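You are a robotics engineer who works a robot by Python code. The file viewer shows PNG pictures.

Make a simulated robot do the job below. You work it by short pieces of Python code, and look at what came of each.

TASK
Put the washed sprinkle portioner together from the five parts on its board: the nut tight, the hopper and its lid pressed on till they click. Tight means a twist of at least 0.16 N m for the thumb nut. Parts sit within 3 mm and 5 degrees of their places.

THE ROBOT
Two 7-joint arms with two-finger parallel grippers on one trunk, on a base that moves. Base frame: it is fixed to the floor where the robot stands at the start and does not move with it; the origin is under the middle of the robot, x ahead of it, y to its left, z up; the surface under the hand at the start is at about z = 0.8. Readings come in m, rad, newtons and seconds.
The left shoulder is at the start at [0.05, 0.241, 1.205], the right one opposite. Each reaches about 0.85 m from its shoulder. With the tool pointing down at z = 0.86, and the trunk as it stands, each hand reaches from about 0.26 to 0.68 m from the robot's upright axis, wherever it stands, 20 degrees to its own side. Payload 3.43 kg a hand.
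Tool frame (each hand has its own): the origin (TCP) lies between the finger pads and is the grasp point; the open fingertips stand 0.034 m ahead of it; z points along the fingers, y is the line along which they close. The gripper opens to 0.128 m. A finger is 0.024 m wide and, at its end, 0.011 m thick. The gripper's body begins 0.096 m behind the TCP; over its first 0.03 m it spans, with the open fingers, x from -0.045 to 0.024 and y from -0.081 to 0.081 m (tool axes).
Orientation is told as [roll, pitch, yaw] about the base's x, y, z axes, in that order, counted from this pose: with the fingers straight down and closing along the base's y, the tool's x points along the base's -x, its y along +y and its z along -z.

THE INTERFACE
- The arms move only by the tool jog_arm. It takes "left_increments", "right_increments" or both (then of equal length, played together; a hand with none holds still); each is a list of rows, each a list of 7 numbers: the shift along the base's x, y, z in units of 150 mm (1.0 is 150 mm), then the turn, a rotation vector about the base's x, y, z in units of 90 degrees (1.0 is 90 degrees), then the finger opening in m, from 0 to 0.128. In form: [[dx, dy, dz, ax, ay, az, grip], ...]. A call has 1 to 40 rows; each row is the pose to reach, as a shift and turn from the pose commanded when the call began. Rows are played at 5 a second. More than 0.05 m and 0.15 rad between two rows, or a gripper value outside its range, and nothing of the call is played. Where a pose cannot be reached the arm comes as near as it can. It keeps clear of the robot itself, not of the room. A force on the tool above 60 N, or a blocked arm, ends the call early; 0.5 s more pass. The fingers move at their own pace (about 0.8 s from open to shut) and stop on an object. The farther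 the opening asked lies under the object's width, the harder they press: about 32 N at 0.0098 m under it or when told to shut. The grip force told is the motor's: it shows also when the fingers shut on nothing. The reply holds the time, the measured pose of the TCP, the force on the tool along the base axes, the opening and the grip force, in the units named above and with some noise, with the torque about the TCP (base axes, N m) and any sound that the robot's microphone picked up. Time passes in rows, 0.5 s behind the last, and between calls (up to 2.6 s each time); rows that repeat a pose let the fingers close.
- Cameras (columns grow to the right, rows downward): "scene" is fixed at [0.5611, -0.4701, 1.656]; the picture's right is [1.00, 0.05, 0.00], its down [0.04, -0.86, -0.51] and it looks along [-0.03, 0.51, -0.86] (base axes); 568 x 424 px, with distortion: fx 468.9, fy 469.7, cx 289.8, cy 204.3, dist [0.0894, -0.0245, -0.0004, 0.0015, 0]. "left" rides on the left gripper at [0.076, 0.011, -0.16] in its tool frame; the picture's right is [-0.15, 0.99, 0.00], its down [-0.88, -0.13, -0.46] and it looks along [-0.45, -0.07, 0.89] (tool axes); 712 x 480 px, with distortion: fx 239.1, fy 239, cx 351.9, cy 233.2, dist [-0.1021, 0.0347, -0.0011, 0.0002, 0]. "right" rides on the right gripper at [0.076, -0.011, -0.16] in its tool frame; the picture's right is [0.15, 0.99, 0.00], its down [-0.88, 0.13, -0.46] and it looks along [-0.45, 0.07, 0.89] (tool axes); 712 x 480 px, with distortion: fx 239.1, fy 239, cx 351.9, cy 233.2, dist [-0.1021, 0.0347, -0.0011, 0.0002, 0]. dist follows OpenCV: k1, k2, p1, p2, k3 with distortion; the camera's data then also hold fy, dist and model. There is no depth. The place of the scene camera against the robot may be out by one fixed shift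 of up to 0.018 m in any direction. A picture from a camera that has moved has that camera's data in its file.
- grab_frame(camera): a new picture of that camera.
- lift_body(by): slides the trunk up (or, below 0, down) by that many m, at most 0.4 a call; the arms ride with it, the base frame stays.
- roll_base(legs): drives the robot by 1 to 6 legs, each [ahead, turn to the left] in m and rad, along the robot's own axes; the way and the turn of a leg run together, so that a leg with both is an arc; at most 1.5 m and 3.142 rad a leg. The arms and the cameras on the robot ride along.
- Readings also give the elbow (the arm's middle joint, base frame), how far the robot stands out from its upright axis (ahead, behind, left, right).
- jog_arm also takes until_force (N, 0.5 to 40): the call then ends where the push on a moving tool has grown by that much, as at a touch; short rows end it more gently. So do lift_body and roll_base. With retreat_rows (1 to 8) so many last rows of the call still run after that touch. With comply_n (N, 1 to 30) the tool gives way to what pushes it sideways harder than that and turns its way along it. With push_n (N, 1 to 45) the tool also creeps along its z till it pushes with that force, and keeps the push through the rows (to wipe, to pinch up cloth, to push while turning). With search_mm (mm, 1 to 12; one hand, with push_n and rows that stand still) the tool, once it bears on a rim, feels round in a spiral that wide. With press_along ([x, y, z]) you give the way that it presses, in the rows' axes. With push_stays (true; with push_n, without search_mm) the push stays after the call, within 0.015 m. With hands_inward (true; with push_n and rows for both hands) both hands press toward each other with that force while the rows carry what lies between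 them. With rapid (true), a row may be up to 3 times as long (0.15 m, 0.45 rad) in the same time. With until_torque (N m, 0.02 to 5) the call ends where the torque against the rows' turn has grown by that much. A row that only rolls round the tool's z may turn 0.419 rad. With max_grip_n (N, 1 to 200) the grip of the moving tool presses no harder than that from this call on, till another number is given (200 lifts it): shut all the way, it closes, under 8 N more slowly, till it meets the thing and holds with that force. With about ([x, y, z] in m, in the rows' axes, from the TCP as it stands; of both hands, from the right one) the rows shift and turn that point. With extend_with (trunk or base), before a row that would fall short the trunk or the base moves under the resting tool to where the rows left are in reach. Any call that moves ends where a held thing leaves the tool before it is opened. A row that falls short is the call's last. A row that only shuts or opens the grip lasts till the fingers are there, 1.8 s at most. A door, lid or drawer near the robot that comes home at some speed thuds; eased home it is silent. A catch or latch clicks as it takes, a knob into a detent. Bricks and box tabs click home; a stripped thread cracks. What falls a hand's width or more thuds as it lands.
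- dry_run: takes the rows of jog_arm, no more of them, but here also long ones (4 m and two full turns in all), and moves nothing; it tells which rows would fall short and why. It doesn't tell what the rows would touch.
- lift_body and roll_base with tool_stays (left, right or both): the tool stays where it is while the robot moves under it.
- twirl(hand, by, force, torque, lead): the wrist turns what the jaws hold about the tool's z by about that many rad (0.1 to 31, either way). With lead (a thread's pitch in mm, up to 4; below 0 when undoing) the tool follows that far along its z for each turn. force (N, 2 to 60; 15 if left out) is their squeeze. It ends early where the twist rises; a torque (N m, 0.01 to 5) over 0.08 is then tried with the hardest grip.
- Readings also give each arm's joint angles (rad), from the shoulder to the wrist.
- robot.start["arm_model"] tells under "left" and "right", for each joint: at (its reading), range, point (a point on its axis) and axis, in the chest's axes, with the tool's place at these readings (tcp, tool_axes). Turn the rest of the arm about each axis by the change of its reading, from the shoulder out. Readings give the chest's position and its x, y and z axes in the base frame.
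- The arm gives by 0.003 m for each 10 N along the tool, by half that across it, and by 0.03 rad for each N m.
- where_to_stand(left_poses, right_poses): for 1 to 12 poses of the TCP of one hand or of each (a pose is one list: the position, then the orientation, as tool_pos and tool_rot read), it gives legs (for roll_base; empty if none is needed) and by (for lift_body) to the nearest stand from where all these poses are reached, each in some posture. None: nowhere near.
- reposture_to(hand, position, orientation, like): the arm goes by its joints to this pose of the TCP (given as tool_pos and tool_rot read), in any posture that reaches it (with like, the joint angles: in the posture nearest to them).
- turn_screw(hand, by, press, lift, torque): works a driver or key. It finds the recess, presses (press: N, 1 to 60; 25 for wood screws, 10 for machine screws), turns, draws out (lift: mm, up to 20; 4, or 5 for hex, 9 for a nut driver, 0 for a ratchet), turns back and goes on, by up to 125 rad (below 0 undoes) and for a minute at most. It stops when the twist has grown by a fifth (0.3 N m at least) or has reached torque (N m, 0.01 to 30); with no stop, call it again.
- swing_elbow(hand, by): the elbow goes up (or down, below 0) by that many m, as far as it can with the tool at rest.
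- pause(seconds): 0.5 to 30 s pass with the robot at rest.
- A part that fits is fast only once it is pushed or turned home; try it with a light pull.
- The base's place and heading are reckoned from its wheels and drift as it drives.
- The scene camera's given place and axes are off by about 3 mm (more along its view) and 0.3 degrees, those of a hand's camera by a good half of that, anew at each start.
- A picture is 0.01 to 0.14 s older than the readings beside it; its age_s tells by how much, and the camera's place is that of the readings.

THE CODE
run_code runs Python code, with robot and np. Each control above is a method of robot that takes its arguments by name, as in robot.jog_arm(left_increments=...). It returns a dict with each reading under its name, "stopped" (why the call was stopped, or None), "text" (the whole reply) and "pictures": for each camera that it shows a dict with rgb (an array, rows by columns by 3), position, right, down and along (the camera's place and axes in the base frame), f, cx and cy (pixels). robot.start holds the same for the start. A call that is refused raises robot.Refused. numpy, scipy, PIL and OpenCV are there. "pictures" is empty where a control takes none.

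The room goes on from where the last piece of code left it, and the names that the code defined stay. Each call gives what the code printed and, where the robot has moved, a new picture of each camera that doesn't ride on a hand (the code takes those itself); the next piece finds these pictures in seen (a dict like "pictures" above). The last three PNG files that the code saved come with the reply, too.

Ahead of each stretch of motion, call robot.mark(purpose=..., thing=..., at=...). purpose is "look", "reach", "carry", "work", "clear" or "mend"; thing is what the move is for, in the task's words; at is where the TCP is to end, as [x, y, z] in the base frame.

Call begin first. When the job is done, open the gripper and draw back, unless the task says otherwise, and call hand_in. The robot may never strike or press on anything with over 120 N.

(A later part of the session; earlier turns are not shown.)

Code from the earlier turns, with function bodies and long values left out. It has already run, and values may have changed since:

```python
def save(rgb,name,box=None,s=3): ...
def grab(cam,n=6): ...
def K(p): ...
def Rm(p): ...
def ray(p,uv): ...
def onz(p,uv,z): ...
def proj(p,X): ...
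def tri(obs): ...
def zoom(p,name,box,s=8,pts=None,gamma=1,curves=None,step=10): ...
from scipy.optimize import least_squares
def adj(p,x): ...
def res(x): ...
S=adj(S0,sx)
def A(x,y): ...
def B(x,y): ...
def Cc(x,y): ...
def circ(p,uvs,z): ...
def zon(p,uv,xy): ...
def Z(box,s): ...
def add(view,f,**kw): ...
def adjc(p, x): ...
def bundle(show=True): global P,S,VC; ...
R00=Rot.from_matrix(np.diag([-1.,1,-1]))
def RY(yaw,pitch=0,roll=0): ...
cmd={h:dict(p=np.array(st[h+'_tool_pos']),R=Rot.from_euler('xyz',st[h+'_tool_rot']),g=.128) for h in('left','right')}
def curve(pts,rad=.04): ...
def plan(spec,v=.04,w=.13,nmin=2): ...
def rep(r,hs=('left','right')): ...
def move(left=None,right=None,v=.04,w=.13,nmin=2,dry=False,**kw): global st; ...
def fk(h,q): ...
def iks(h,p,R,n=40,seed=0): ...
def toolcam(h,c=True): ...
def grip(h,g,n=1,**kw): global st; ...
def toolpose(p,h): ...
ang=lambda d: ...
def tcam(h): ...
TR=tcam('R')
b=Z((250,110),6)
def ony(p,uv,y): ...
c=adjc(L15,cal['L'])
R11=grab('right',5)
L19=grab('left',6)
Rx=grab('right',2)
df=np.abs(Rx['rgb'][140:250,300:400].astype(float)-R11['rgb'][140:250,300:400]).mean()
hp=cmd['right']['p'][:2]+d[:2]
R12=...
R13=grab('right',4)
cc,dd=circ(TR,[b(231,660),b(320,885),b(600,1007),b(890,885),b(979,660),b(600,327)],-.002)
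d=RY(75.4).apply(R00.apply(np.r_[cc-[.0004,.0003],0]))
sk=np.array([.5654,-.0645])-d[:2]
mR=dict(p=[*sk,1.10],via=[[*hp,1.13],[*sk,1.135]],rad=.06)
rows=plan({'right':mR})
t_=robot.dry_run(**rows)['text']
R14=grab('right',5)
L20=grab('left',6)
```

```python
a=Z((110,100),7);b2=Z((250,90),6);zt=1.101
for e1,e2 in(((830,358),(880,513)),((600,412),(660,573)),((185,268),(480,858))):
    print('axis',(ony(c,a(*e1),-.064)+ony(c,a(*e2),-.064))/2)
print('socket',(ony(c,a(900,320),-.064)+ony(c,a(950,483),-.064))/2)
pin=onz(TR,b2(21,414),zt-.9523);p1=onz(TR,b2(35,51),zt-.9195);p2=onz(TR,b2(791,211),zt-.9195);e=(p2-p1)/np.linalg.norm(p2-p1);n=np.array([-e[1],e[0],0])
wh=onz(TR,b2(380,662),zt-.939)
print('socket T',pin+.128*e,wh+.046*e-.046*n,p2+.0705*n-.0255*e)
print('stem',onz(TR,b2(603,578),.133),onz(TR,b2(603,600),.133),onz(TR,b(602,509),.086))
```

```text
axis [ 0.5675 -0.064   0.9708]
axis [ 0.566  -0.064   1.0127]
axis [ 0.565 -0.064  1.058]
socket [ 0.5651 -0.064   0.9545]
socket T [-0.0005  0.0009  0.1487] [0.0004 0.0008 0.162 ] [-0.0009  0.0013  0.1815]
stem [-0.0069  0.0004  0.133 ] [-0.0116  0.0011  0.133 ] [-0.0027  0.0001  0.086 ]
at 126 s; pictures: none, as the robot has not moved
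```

```python
sk2=sk+[-.0008,.0008]
move(right=dict(p=[*sk2,1.077],via=[[*sk2,1.096]],rad=.002),v=.004,until_force=4)
L21=grab('left',4)
zoom(L21,'a.png',(170,120,290,220),10,gamma=.7)
```

```text
t 128.0 stopped None
right [0.5666, -0.0626, 1.0784] [ 0.   0.2 75.3] F [0.4, -0.3, 2.1] T [-0.02, 0.04, -0.02] g 0.089 31.9 q [1.885, 0.445, -1.569, 1.866, 1.881, -1.62, 0.115]
   right joints allow a turn about the tool's z of: [3.491, -3.142]
   chest position: [0.1795, -0.0005, 1.2047]
at 128 s; pictures: scene, a.png
```

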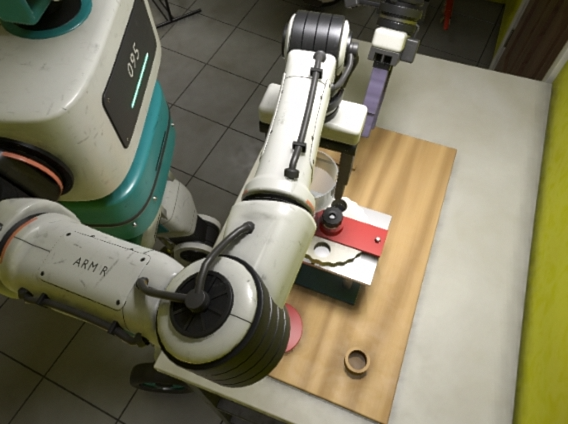

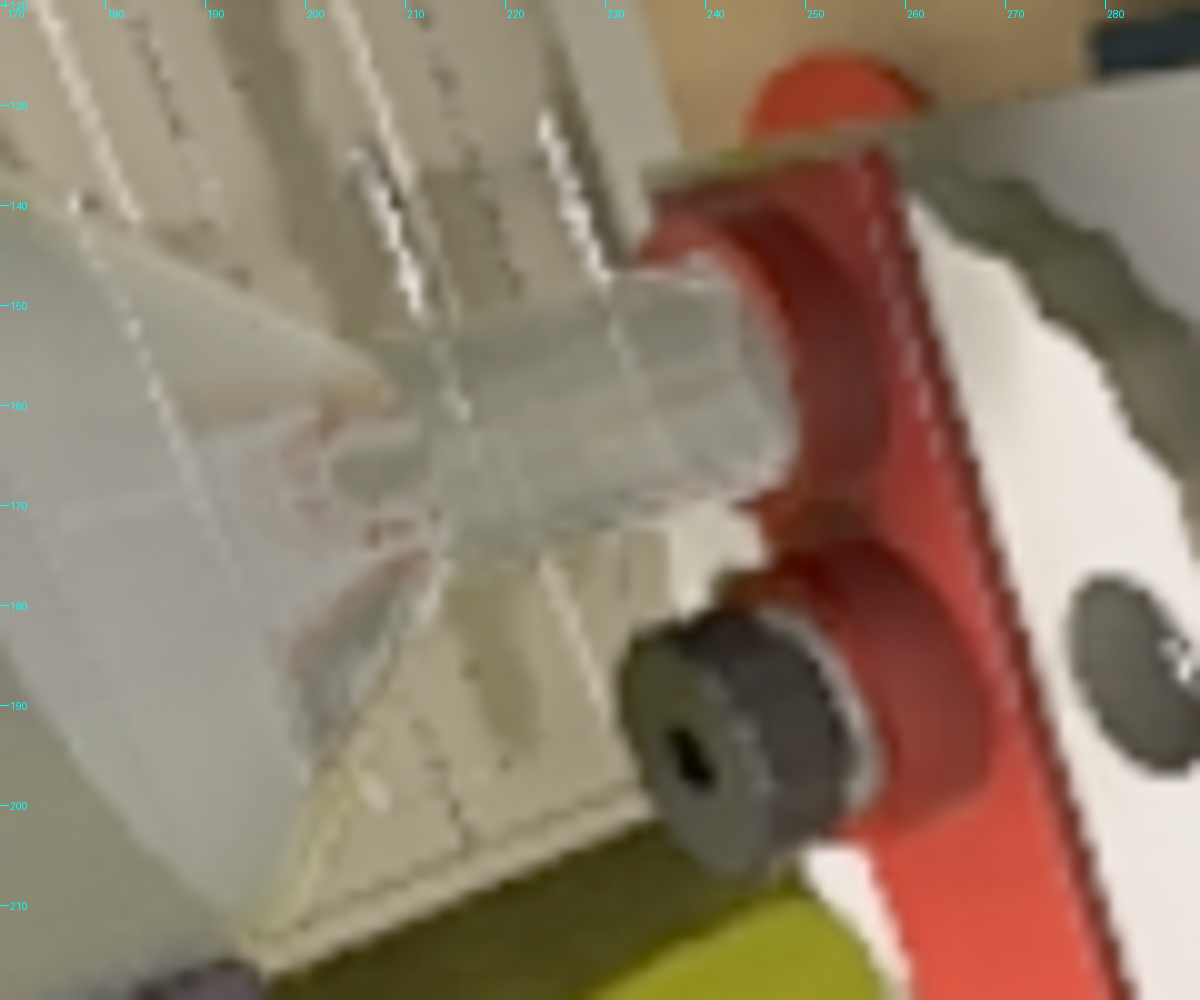

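```python
robot.mark(purpose='work',thing='hopper',at=[*sk2,1.075])
st=robot.jog_arm(right_increments=[[0,0,0,0,0,0,.075]]*5,push_n=20);rep(st,['right'])
L22=grab('left',4);R15=grab('right',3)
zoom(L22,'a.png',(170,120,290,220),10,gamma=.7);zoom(R15,'b.png',(250,90,450,290),5,gamma=.9,step=20)
```

```text
t 129.2 stopped None
right [0.5655, -0.063, 1.0772] [ 0.1  0.2 75.3] F [0.2, -2.7, 20.6] T [-0.18, 0.28, 0.05] g 0.089 32.1 q [1.878, 0.442, -1.569, 1.861, 1.88, -1.621, 0.113]
   left_mean force: [0.13, -0.07, -0.09]
   right_mean force: [0.49, -1.05, 15.33]
   right joints allow a turn about the tool's z of: [3.491, -3.142]
   chest position: [0.1786, -0.0005, 1.2046]
   heard: snap
at 129 s; pictures: scene, a.png, b.png
```

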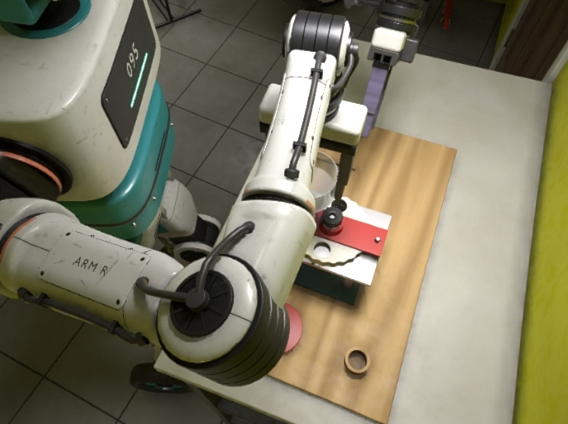

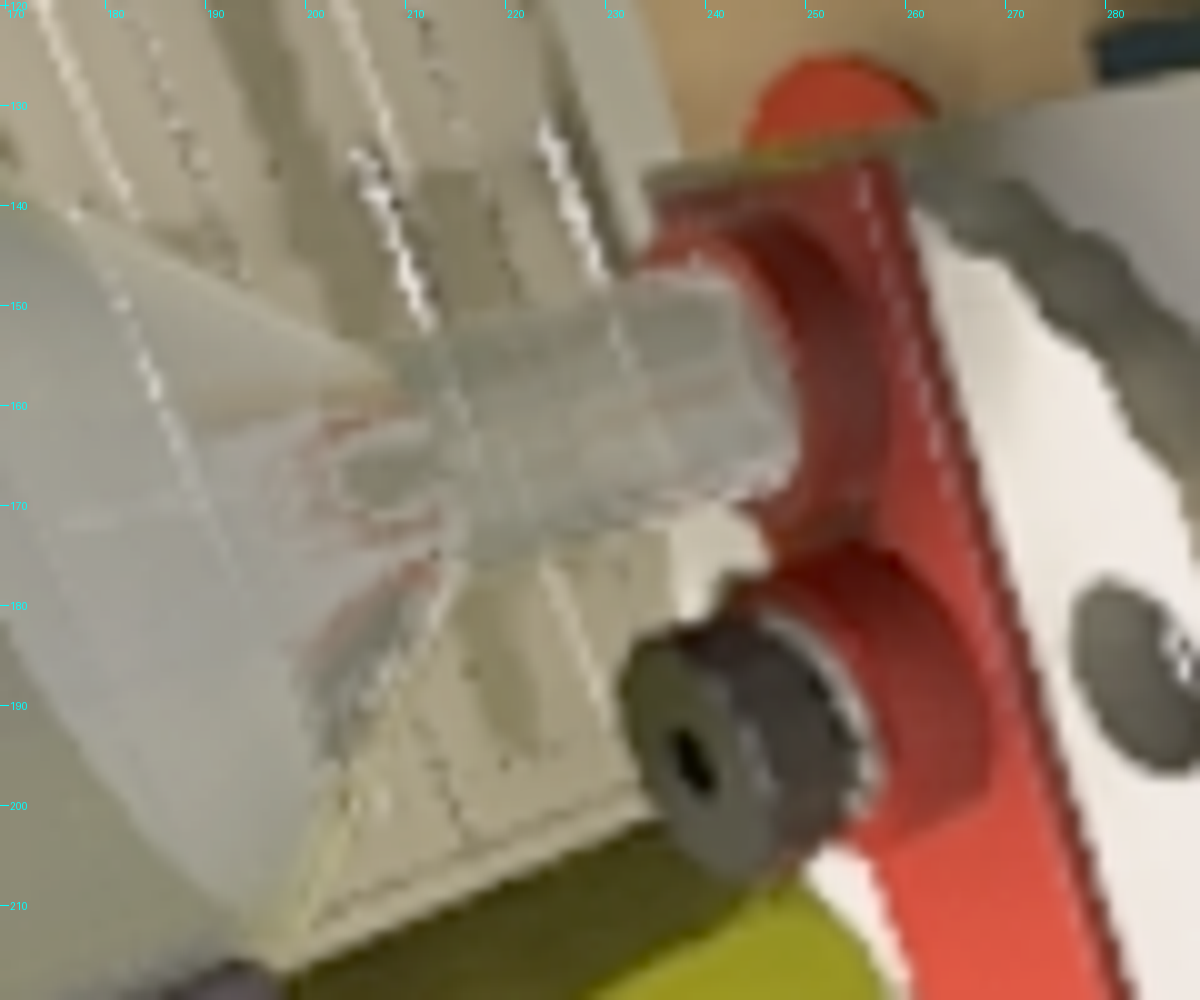

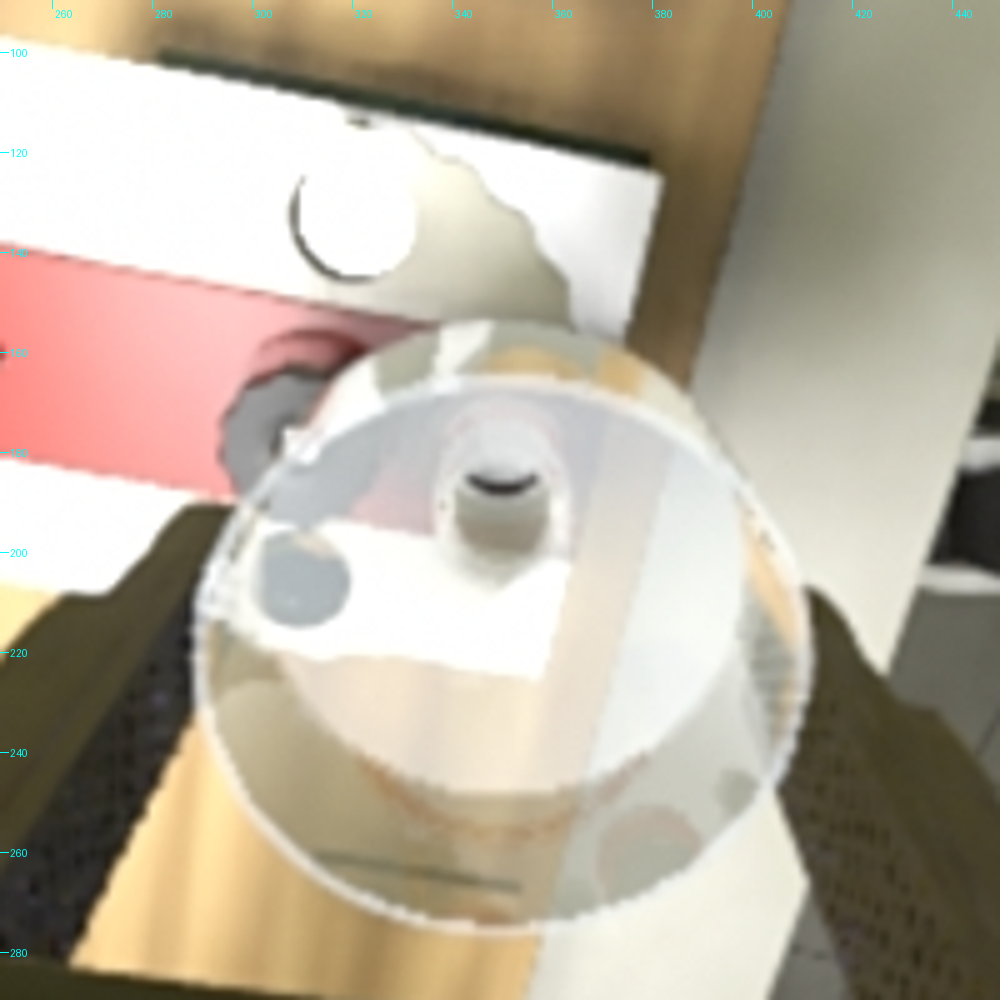

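```python
st=robot.jog_arm(right_increments=[[0,0,z/.15,0,0,0,.075] for z in(.003,.006,.0075,.0078,.0078)]);rep(st,['right'])
L23=grab('left',4)
zoom(L23,'a.png',(170,120,290,220),10,gamma=.7)
```

```text
t 130.3 stopped None
right [0.5655, -0.063, 1.0772] [ 0.2  0.1 75.3] F [0.4, 0.4, 2.6] T [-0.03, 0.06, 0.03] g 0.089 31.8 q [1.88, 0.443, -1.567, 1.864, 1.88, -1.621, 0.115]
   right joints allow a turn about the tool's z of: [3.491, -3.142]
   chest position: [0.1807, 0.0001, 1.2046]
at 130 s; pictures: scene, a.png
```

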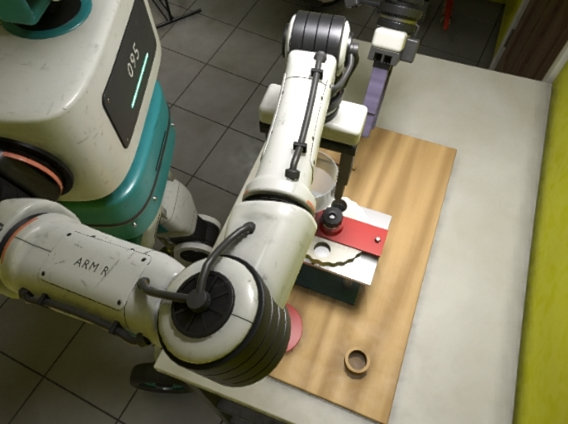

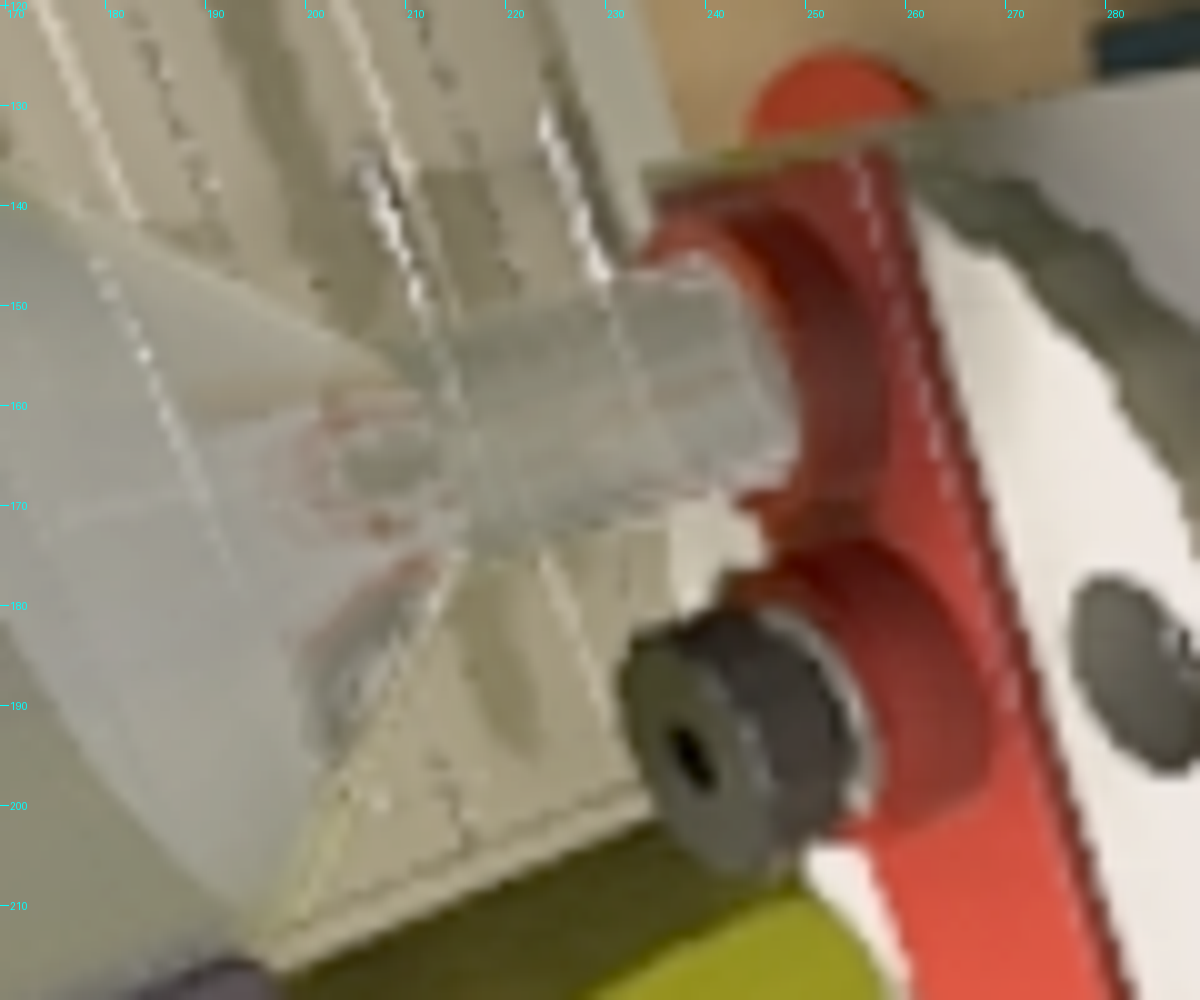

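```python
st=robot.jog_arm(right_increments=[[0,0,z/.15,0,0,0,.075] for z in(.0018,.0032,.0032)]);rep(st,['right'])
L24=grab('left',4)
zoom(L24,'a.png',(170,120,290,220),10,gamma=.7)
```

```text
t 131.0 stopped None
right [0.5646, -0.0622, 1.0778] [ 0.1  0.1 75.3] F [0.6, 0.5, -1.2] T [0.02, 0.01, -0.02] g 0.089 32.0 q [1.881, 0.445, -1.564, 1.866, 1.883, -1.623, 0.115]
   right joints allow a turn about the tool's z of: [3.491, -3.142]
   chest position: [0.1809, -0.0, 1.2047]
at 131 s; pictures: scene, a.png
```

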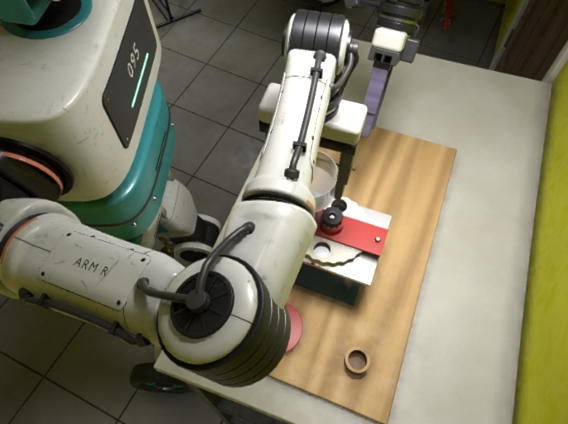

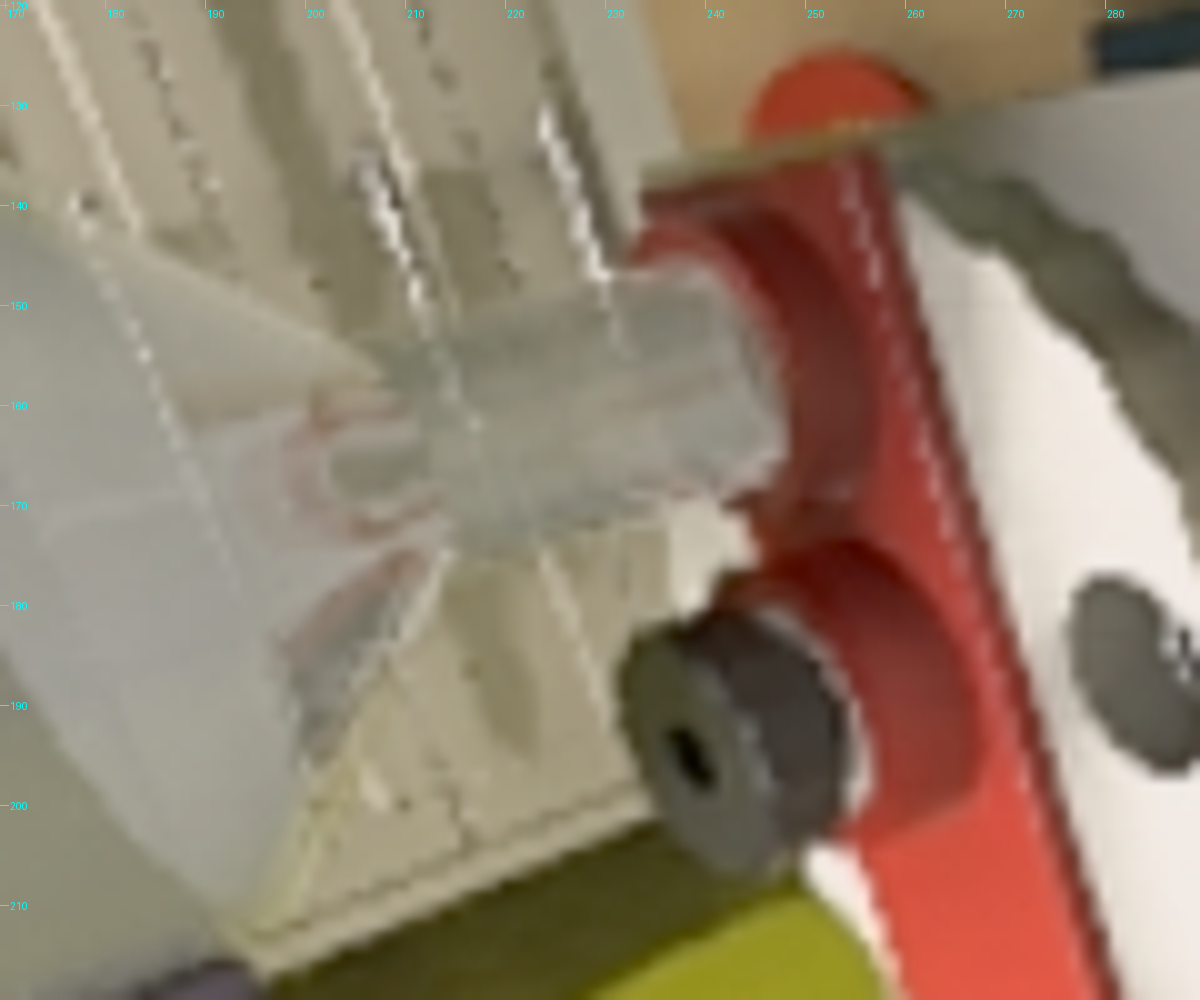

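```python
b3=Z((200,40),4)
for z in(.816,.82,.824): print(z,circ(VC['R3'],[b3(846,495),b3(1065,269),b3(1219,435),b3(1005,654)],z),circ(S,[Cc(122,345),Cc(330,129),Cc(540,340),Cc(330,552)],z))
print(P['knob'])
robot.mark(purpose='clear',thing='hopper',at=[*sk2,1.135])
st=robot.jog_arm(right_increments=[[0,0,-.0018/.15,0,0,0,.075],[0,0,-.0018/.15,0,0,0,.112]]);rep(st,['right'])
cmd['right'].update(p=np.array([*sk2,1.0762]),g=.112)
R16=grab('right',3);L25=grab('left',3)
robot.mark(purpose='reach',thing='hopper lid',at=[.523,-.2235,.858])
mR=dict(p=[.523,-.2235,.895],via=[[*sk2,1.155],[.523,-.2235,1.155]],rad=.045,g=.056,gs=(.35,.8))
move(right=mR)
R17=grab('right',4);L26=grab('left',5)
zoom(L26,'a.png',(110,100,300,250),7,gamma=.7)
zoom(R17,'b.png',(250,110,450,300),6,gamma=.9,step=20);zoom(R16,'c.png',(250,110,450,300),6,gamma=1.5,step=20)
```

```text
0.816 (array([ 0.5214, -0.2225]), np.float64(0.0955)) (array([ 0.5219, -0.2216]), np.float64(0.0945))
0.82 (array([ 0.5231, -0.2232]), np.float64(0.094)) (array([ 0.522 , -0.2227]), np.float64(0.0941))
0.824 (array([ 0.5248, -0.2239]), np.float64(0.0924)) (array([ 0.5222, -0.2239]), np.float64(0.0936))
[ 0.5227 -0.2233  0.8442]
t 131.9 stopped None
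right [0.5665, -0.062, 1.0773] [ 0.1  0.1 75.3] F [-0.5, 1.1, -0.7] T [-0.01, -0.01, -0.01] g 0.1117 0.1 q [1.878, 0.445, -1.566, 1.866, 1.88, -1.621, 0.117]
   right joints allow a turn about the tool's z of: [3.491, -3.142]
   chest position: [0.1809, -0.0, 1.2047]
t 135.6 stopped None
right [0.523, -0.2243, 0.8973] [ 0.2 -0.1 75.5] F [0.0, -0.2, 0.7] T [0.0, -0.04, 0.0] g 0.0561 0.0 q [1.484, 1.025, -1.751, 2.234, 1.381, -1.398, -0.087]
   right joints allow a turn about the tool's z of: [3.142, -2.967]
   chest position: [0.1793, -0.0005, 1.2069]
at 136 s; pictures: scene, a.png, b.png, c.png
```

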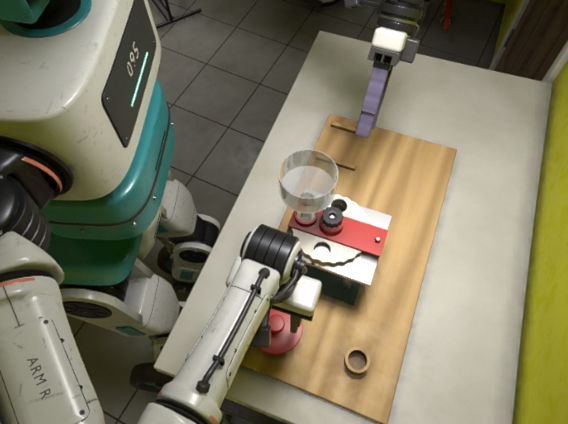

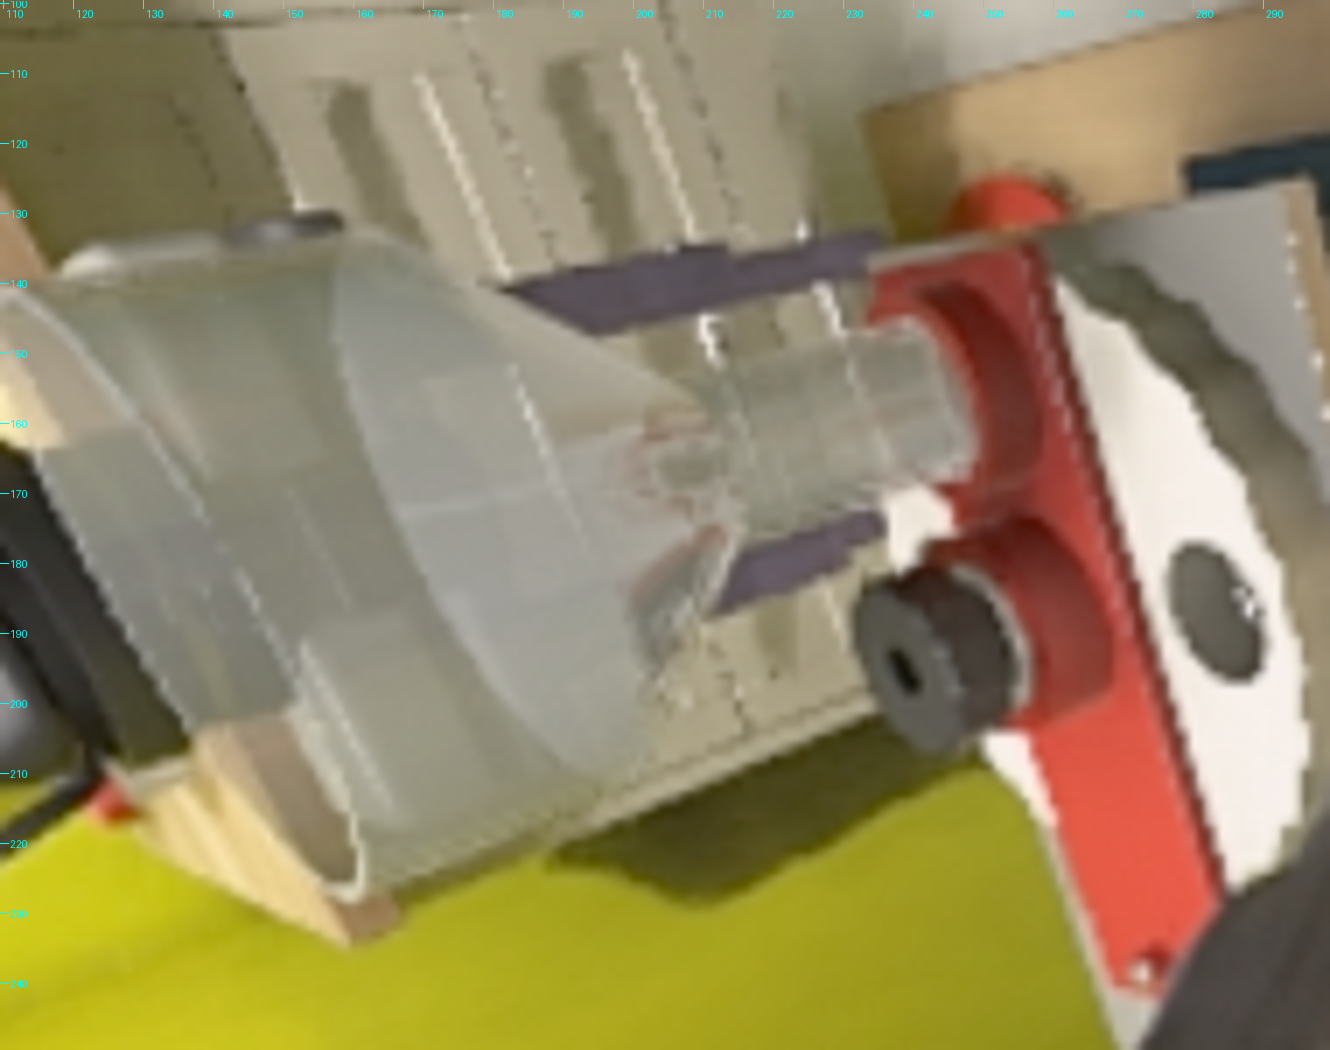

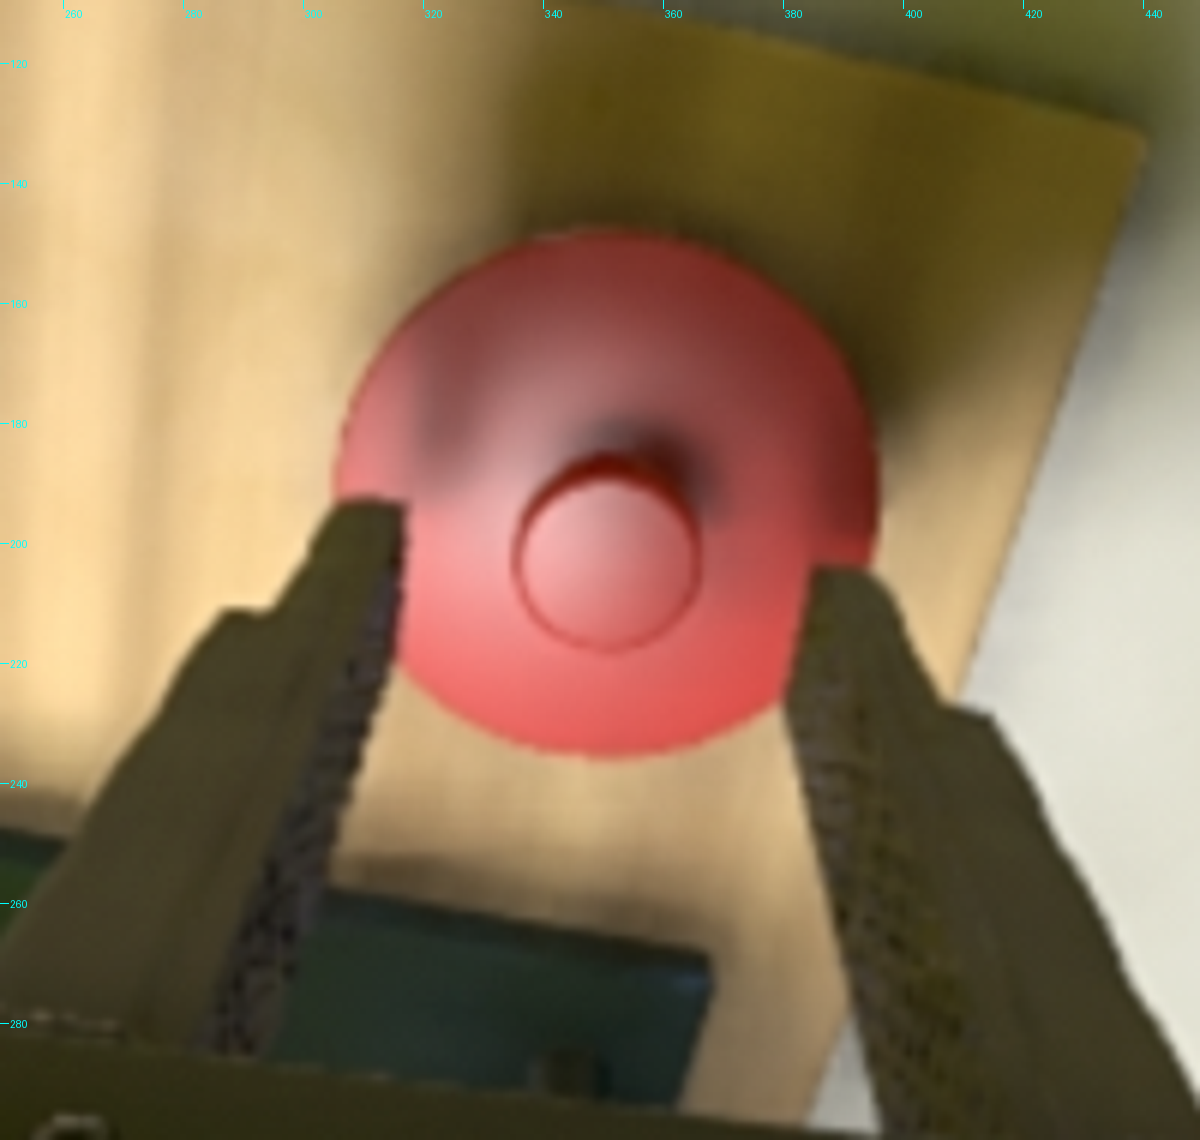

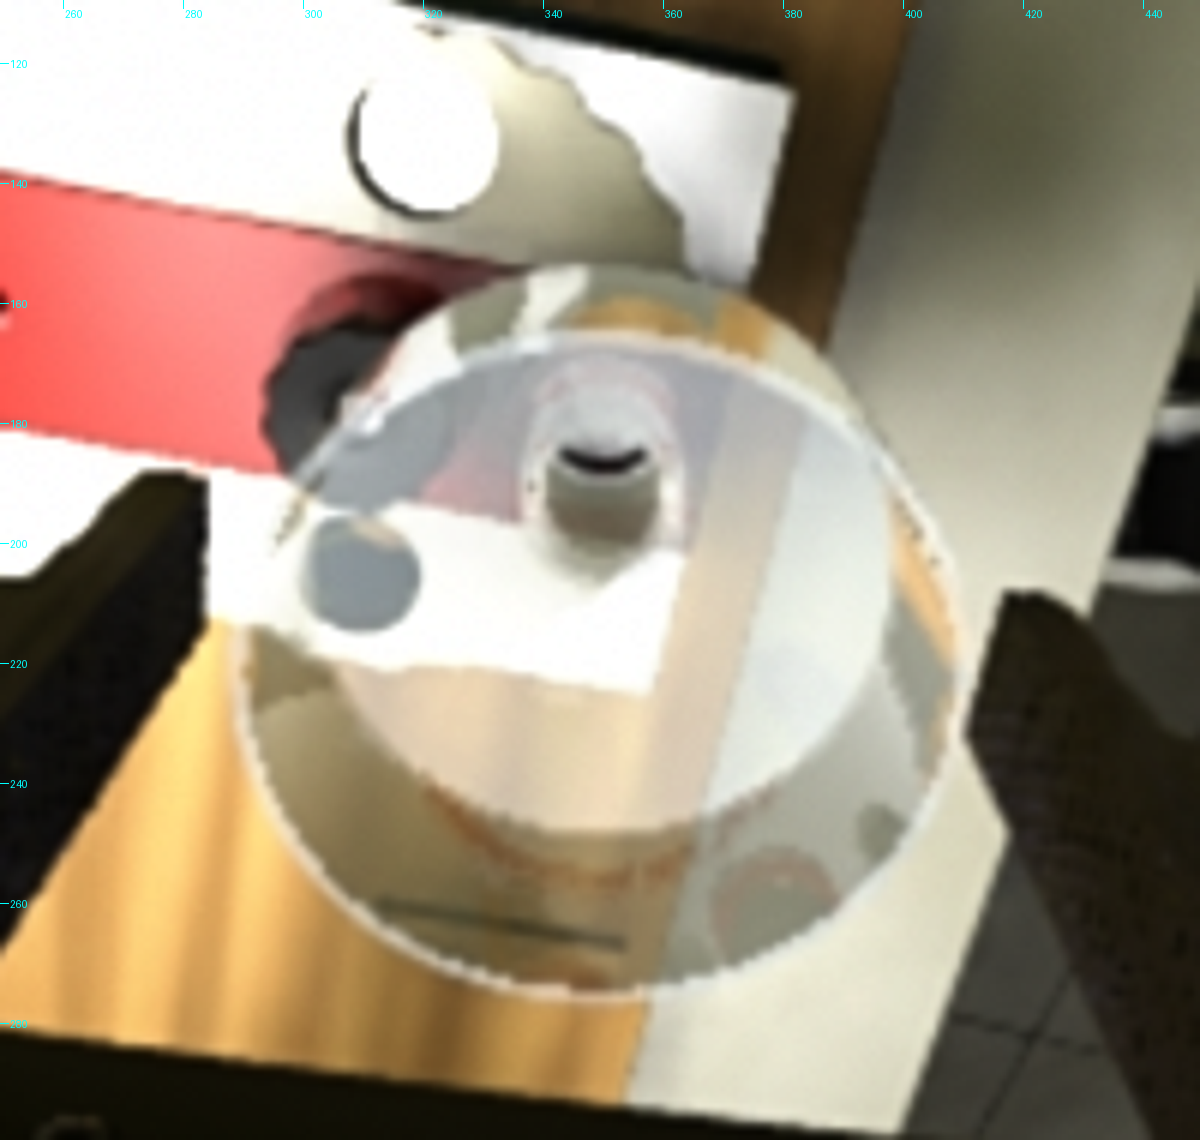

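```python
hopT,dd=circ(TR,[b(229,660),b(320,885),b(600,1003),b(887,880),b(972,660),b(600,327)],-.001);print('hopper rim in tool',hopT,dd)
k=onz(TR,b(608,566),.0525);l_,dd=circ(TR,[b(333,490),b(608,229),b(880,490),b(608,760)],.076);print(k,l_,dd)
d=RY(75.4).apply(R00.apply(np.r_[(k[:2]+l_)/2-[.0004,.0005],0]));print(d)
S9=grab('scene',5);Rx=grab('right',2);df=np.abs(Rx['rgb'][140:250,300:400].astype(float)-R17['rgb'][140:250,300:400]).mean();print(df)
lp=cmd['right']['p'][:2]+d[:2]
if df<8 and np.linalg.norm(d)<.005:
    move(right=dict(p=[*lp,.8565],g=.048),v=.015)
    grip('right',.015)
    if .025<st['right_grip_width']<.033:
        robot.mark(purpose='carry',thing='hopper lid',at=[*sk2,1.12])
        move(right=dict(p=[*sk2,1.137],via=[[*lp,1.16],[*sk2,1.165]],rad=.055))
R18=grab('right',5);L27=grab('left',6)
zoom(L27,'a.png',(60,110,230,260),7,gamma=.7)
zoom(R18,'b.png',(230,90,450,290),6,gamma=.9,step=20)
```

```text
hopper rim in tool [0.0008 0.0002] 0.0909
[-0.0009  0.0011  0.0525] [-0.0006  0.0006] 0.094
[-0.      0.0012  0.    ]
4.787727272727273
t 136.8 stopped None
right [0.5232, -0.2217, 0.8565] [ 0.3 -0.1 75.5] F [-0.3, -0.1, 0.9] T [0.01, -0.01, 0.01] g 0.048 0.1 q [1.433, 0.991, -1.827, 2.19, 1.292, -1.316, -0.073]
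   right joints allow a turn about the tool's z of: [3.142, -2.967]
   chest position: [0.181, 0.0007, 1.2048]
t 137.6 stopped None
right [0.5231, -0.2217, 0.8564] [ 0.3 -0.1 75.5] F [0.4, 0.4, 1.1] T [0.03, 0.02, -0.02] g 0.0284 31.9 q [1.433, 0.993, -1.827, 2.19, 1.292, -1.316, -0.073]
   left_mean force: [-0.07, 0.03, -0.14]
   right_mean force: [0.11, -0.2, -0.08]
   right joints allow a turn about the tool's z of: [3.142, -2.967]
   chest position: [0.181, 0.0006, 1.2048]
t 141.2 stopped None
right [0.5657, -0.0626, 1.1387] [ 0.3 -0.1 75.5] F [-0.4, 0.6, -0.3] T [0.0, 0.01, 0.0] g 0.0284 32.0 q [1.962, 0.424, -1.485, 1.773, 1.979, -1.731, 0.082]
   right joints allow a turn about the tool's z of: [3.491, -3.142]
   chest position: [0.1801, 0.0003, 1.2047]
at 141 s; pictures: scene, a.png, b.png
```

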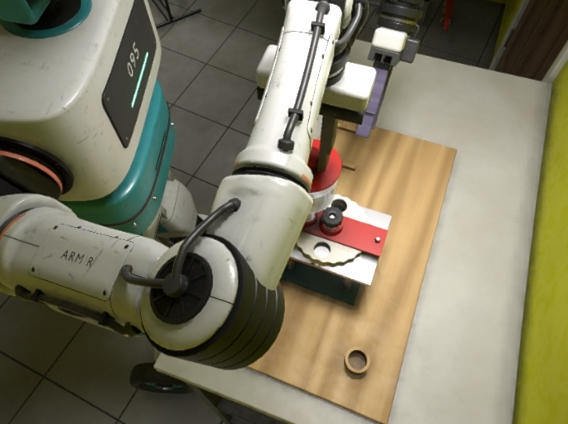

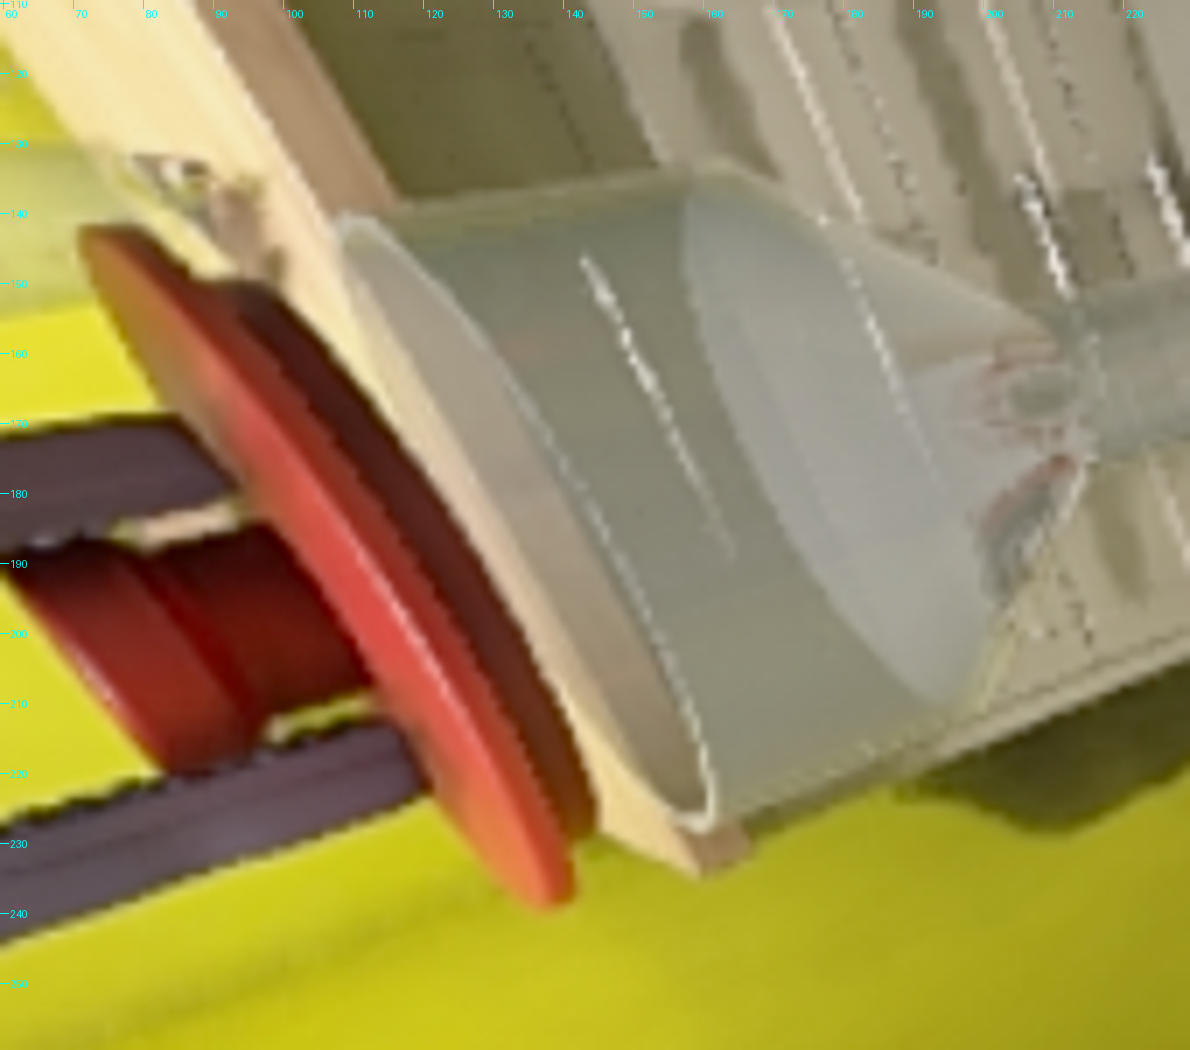

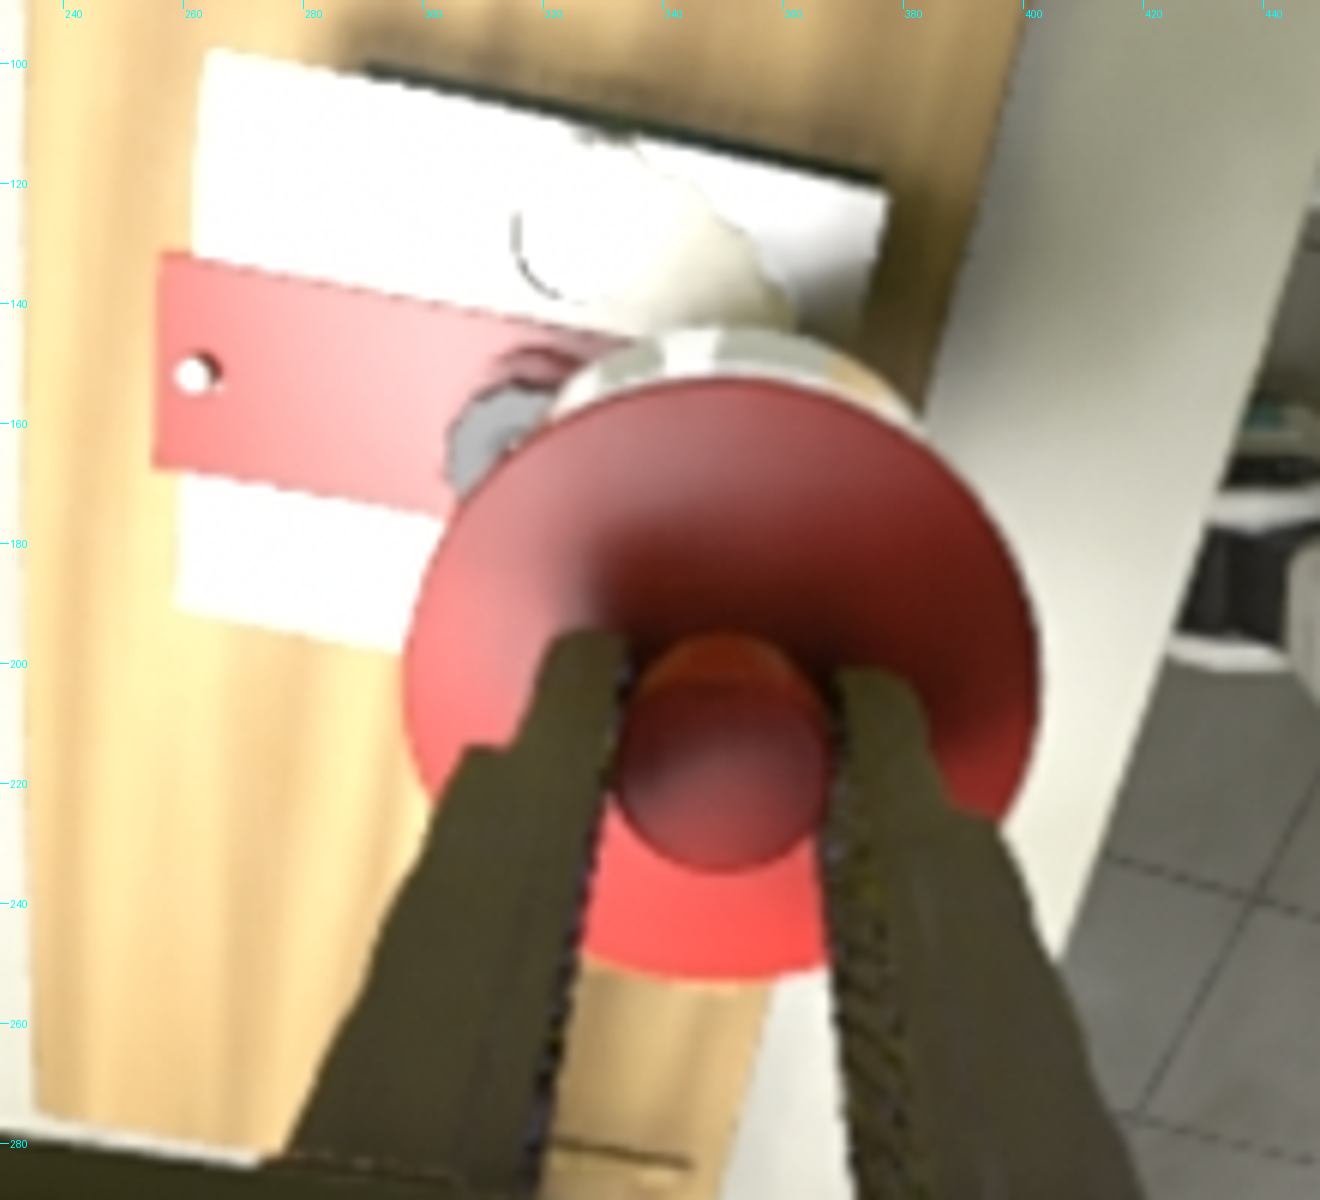

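```python
a=Z((60,110),7);b4=Z((230,90),6);zt=1.1382
for nm,e1,e2 in(('lid',(100,225),(555,910)),('plug',(235,280),(583,838)),('rim',(345,212),(700,830)),('low',(712,160),(965,730))):
    u1,u2=ony(c,a(*e1),-.063),ony(c,a(*e2),-.063);print(nm,(u1+u2)/2,u2-u1)
lidT,dd=circ(TR,[b4(402,690),b4(480,478),b4(724,377),b4(965,480),b4(1043,690),b4(722,982)],.0365);print('lid',lidT,dd,onz(TR,b4(722,772),.0125))
pin=onz(TR,b4(194,375),zt-.9523);p1=onz(TR,b4(207,47),zt-.9195);p2=onz(TR,b4(890,194),zt-.9195);e=(p2-p1)/np.linalg.norm(p2-p1);n=np.array([-e[1],e[0],0])
print('socket T',pin+.128*e,p2+.0705*n-.0255*e)
p2o=onz(TR,b(797,91),1.0773-.9195);print('hopper by corner',p2[:2]-p2o[:2]+hopT)
q=onz(TR,np.array([b4(552,405),b4(620,350),b4(728,324),b4(850,358),b4(915,412)]),zt-1.0372);q0=onz(TR,np.array([b(375,370),b(470,293),b(600,263),b(730,293),b(835,378)]),1.0773-1.0372)
for qq in(q,q0): print(least_squares(lambda x:np.linalg.norm(qq[:,:2]-x,axis=1)-.0452,[0,0]).x)
```

```text
lid [ 0.5639 -0.063   1.0991] [0.0973 0.     0.0026]
plug [ 0.5643 -0.063   1.0914] [0.0813 0.     0.0028]
rim [ 0.5635 -0.063   1.0777] [0.093  0.     0.0042]
low [ 0.5644 -0.063   1.0351] [0.0942 0.     0.0094]
lid [ 0.0015 -0.    ] 0.0935 [0.0018 0.0001 0.0125]
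socket T [ 0.0016 -0.0005  0.1859] [ 0.0013 -0.0003  0.2187]
hopper by corner [0.0021 0.0003]
[0.0022 0.0006]
[ 0.001  -0.0001]
at 141 s; pictures: none, as the robot has not moved
```

```python
sk3=sk2+[-.0003,-.0004]
move(right=dict(p=[*sk3,1.1155],via=[[*sk3,1.132]],rad=.002),v=.004,until_force=4)
L28=grab('left',4)
zoom(L28,'a.png',(60,110,300,260),6,gamma=.7)
```

```text
t 143.4 stopped stopped in row 8 (right hand): the force on the tool changed by as much as was asked; the commanded pose now lies on the row's line, as far along as the tool got
right [0.5659, -0.0639, 1.1211] [ 0.3 -0.1 75.5] F [0.5, 0.5, 1.0] T [-0.01, -0.01, -0.01] g 0.0284 32.3 q [1.93, 0.436, -1.499, 1.808, 1.948, -1.703, 0.094]
   right joints allow a turn about the tool's z of: [3.491, -3.142]
   chest position: [0.18, 0.0005, 1.2047]
   stopped in row 8 (right hand): the force on the tool changed by as much as was asked; the commanded pose now lies on the row's line, as far along as the tool got
at 143 s; pictures: scene, a.png
```

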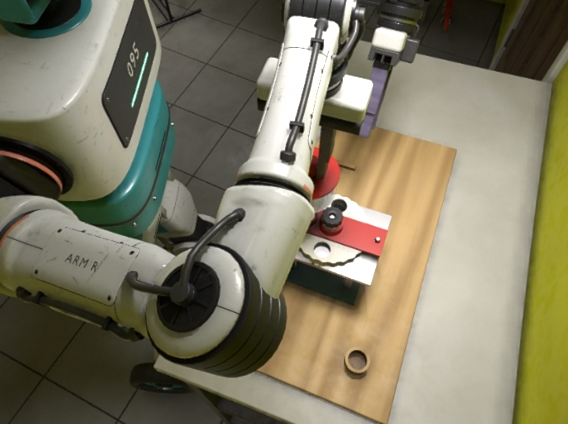

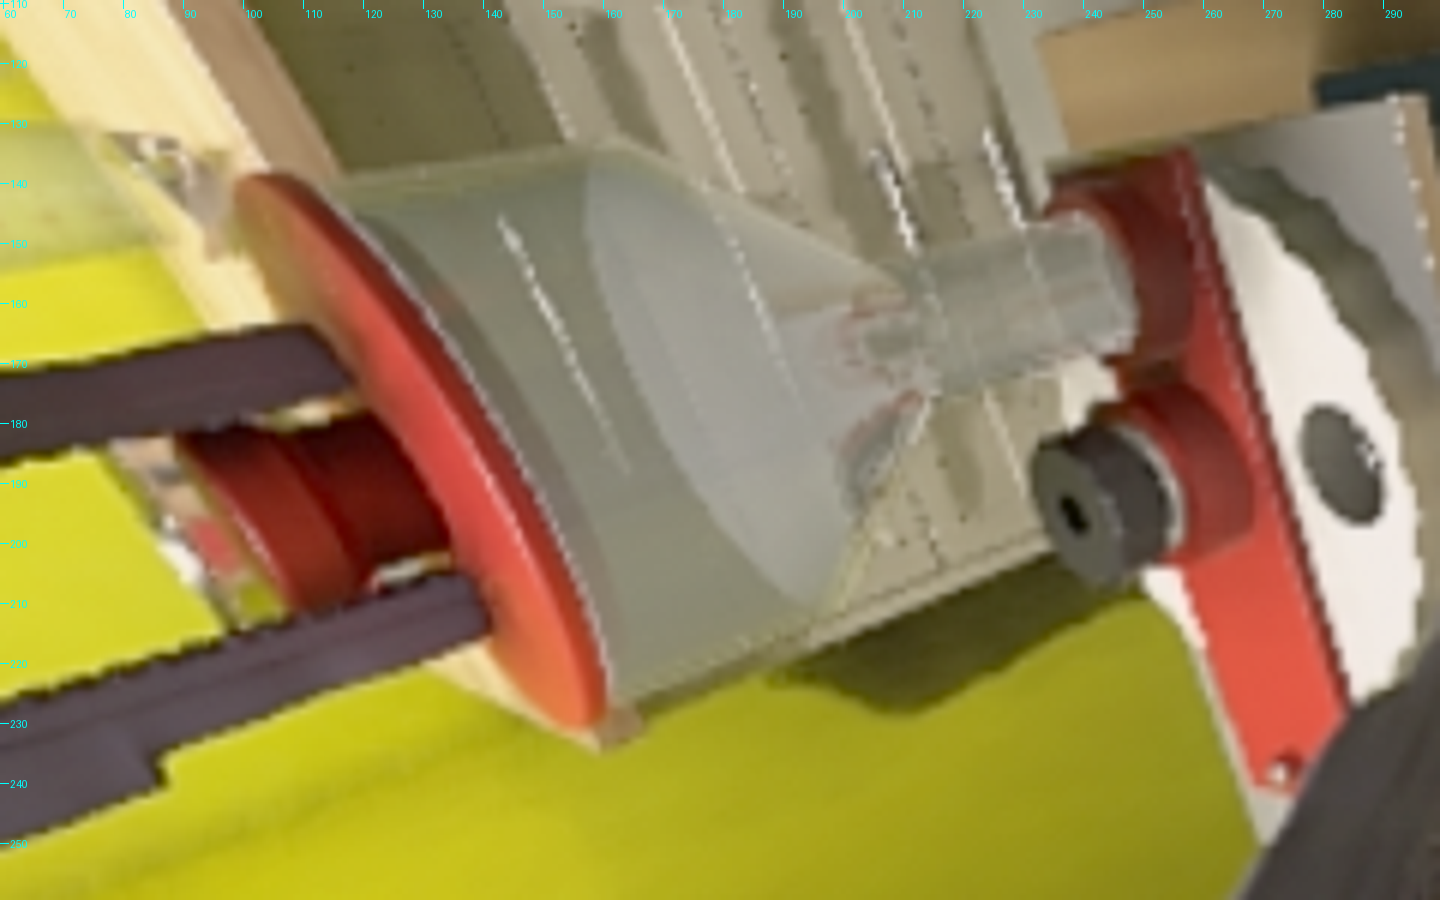

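```python
robot.mark(purpose='work',thing='hopper lid',at=[*sk3,1.119])
st=robot.jog_arm(right_increments=[[0,0,0,0,0,0,.015]]*5,push_n=20);rep(st,['right'])
L29=grab('left',4)
zoom(L29,'a.png',(60,110,300,260),6,gamma=.7)
```

```text
t 144.5 stopped None
right [0.5647, -0.0634, 1.1185] [ 0.2 -0.1 75.5] F [1.0, -0.7, 20.0] T [-0.15, 0.13, -0.01] g 0.0284 32.0 q [1.925, 0.435, -1.499, 1.808, 1.943, -1.702, 0.094]
   left_mean force: [0.06, 0.09, -0.05]
   right_mean force: [0.38, -0.87, 14.87]
   right joints allow a turn about the tool's z of: [3.491, -3.142]
   chest position: [0.1793, -0.0006, 1.2049]
   heard: snap
at 145 s; pictures: scene, a.png
```

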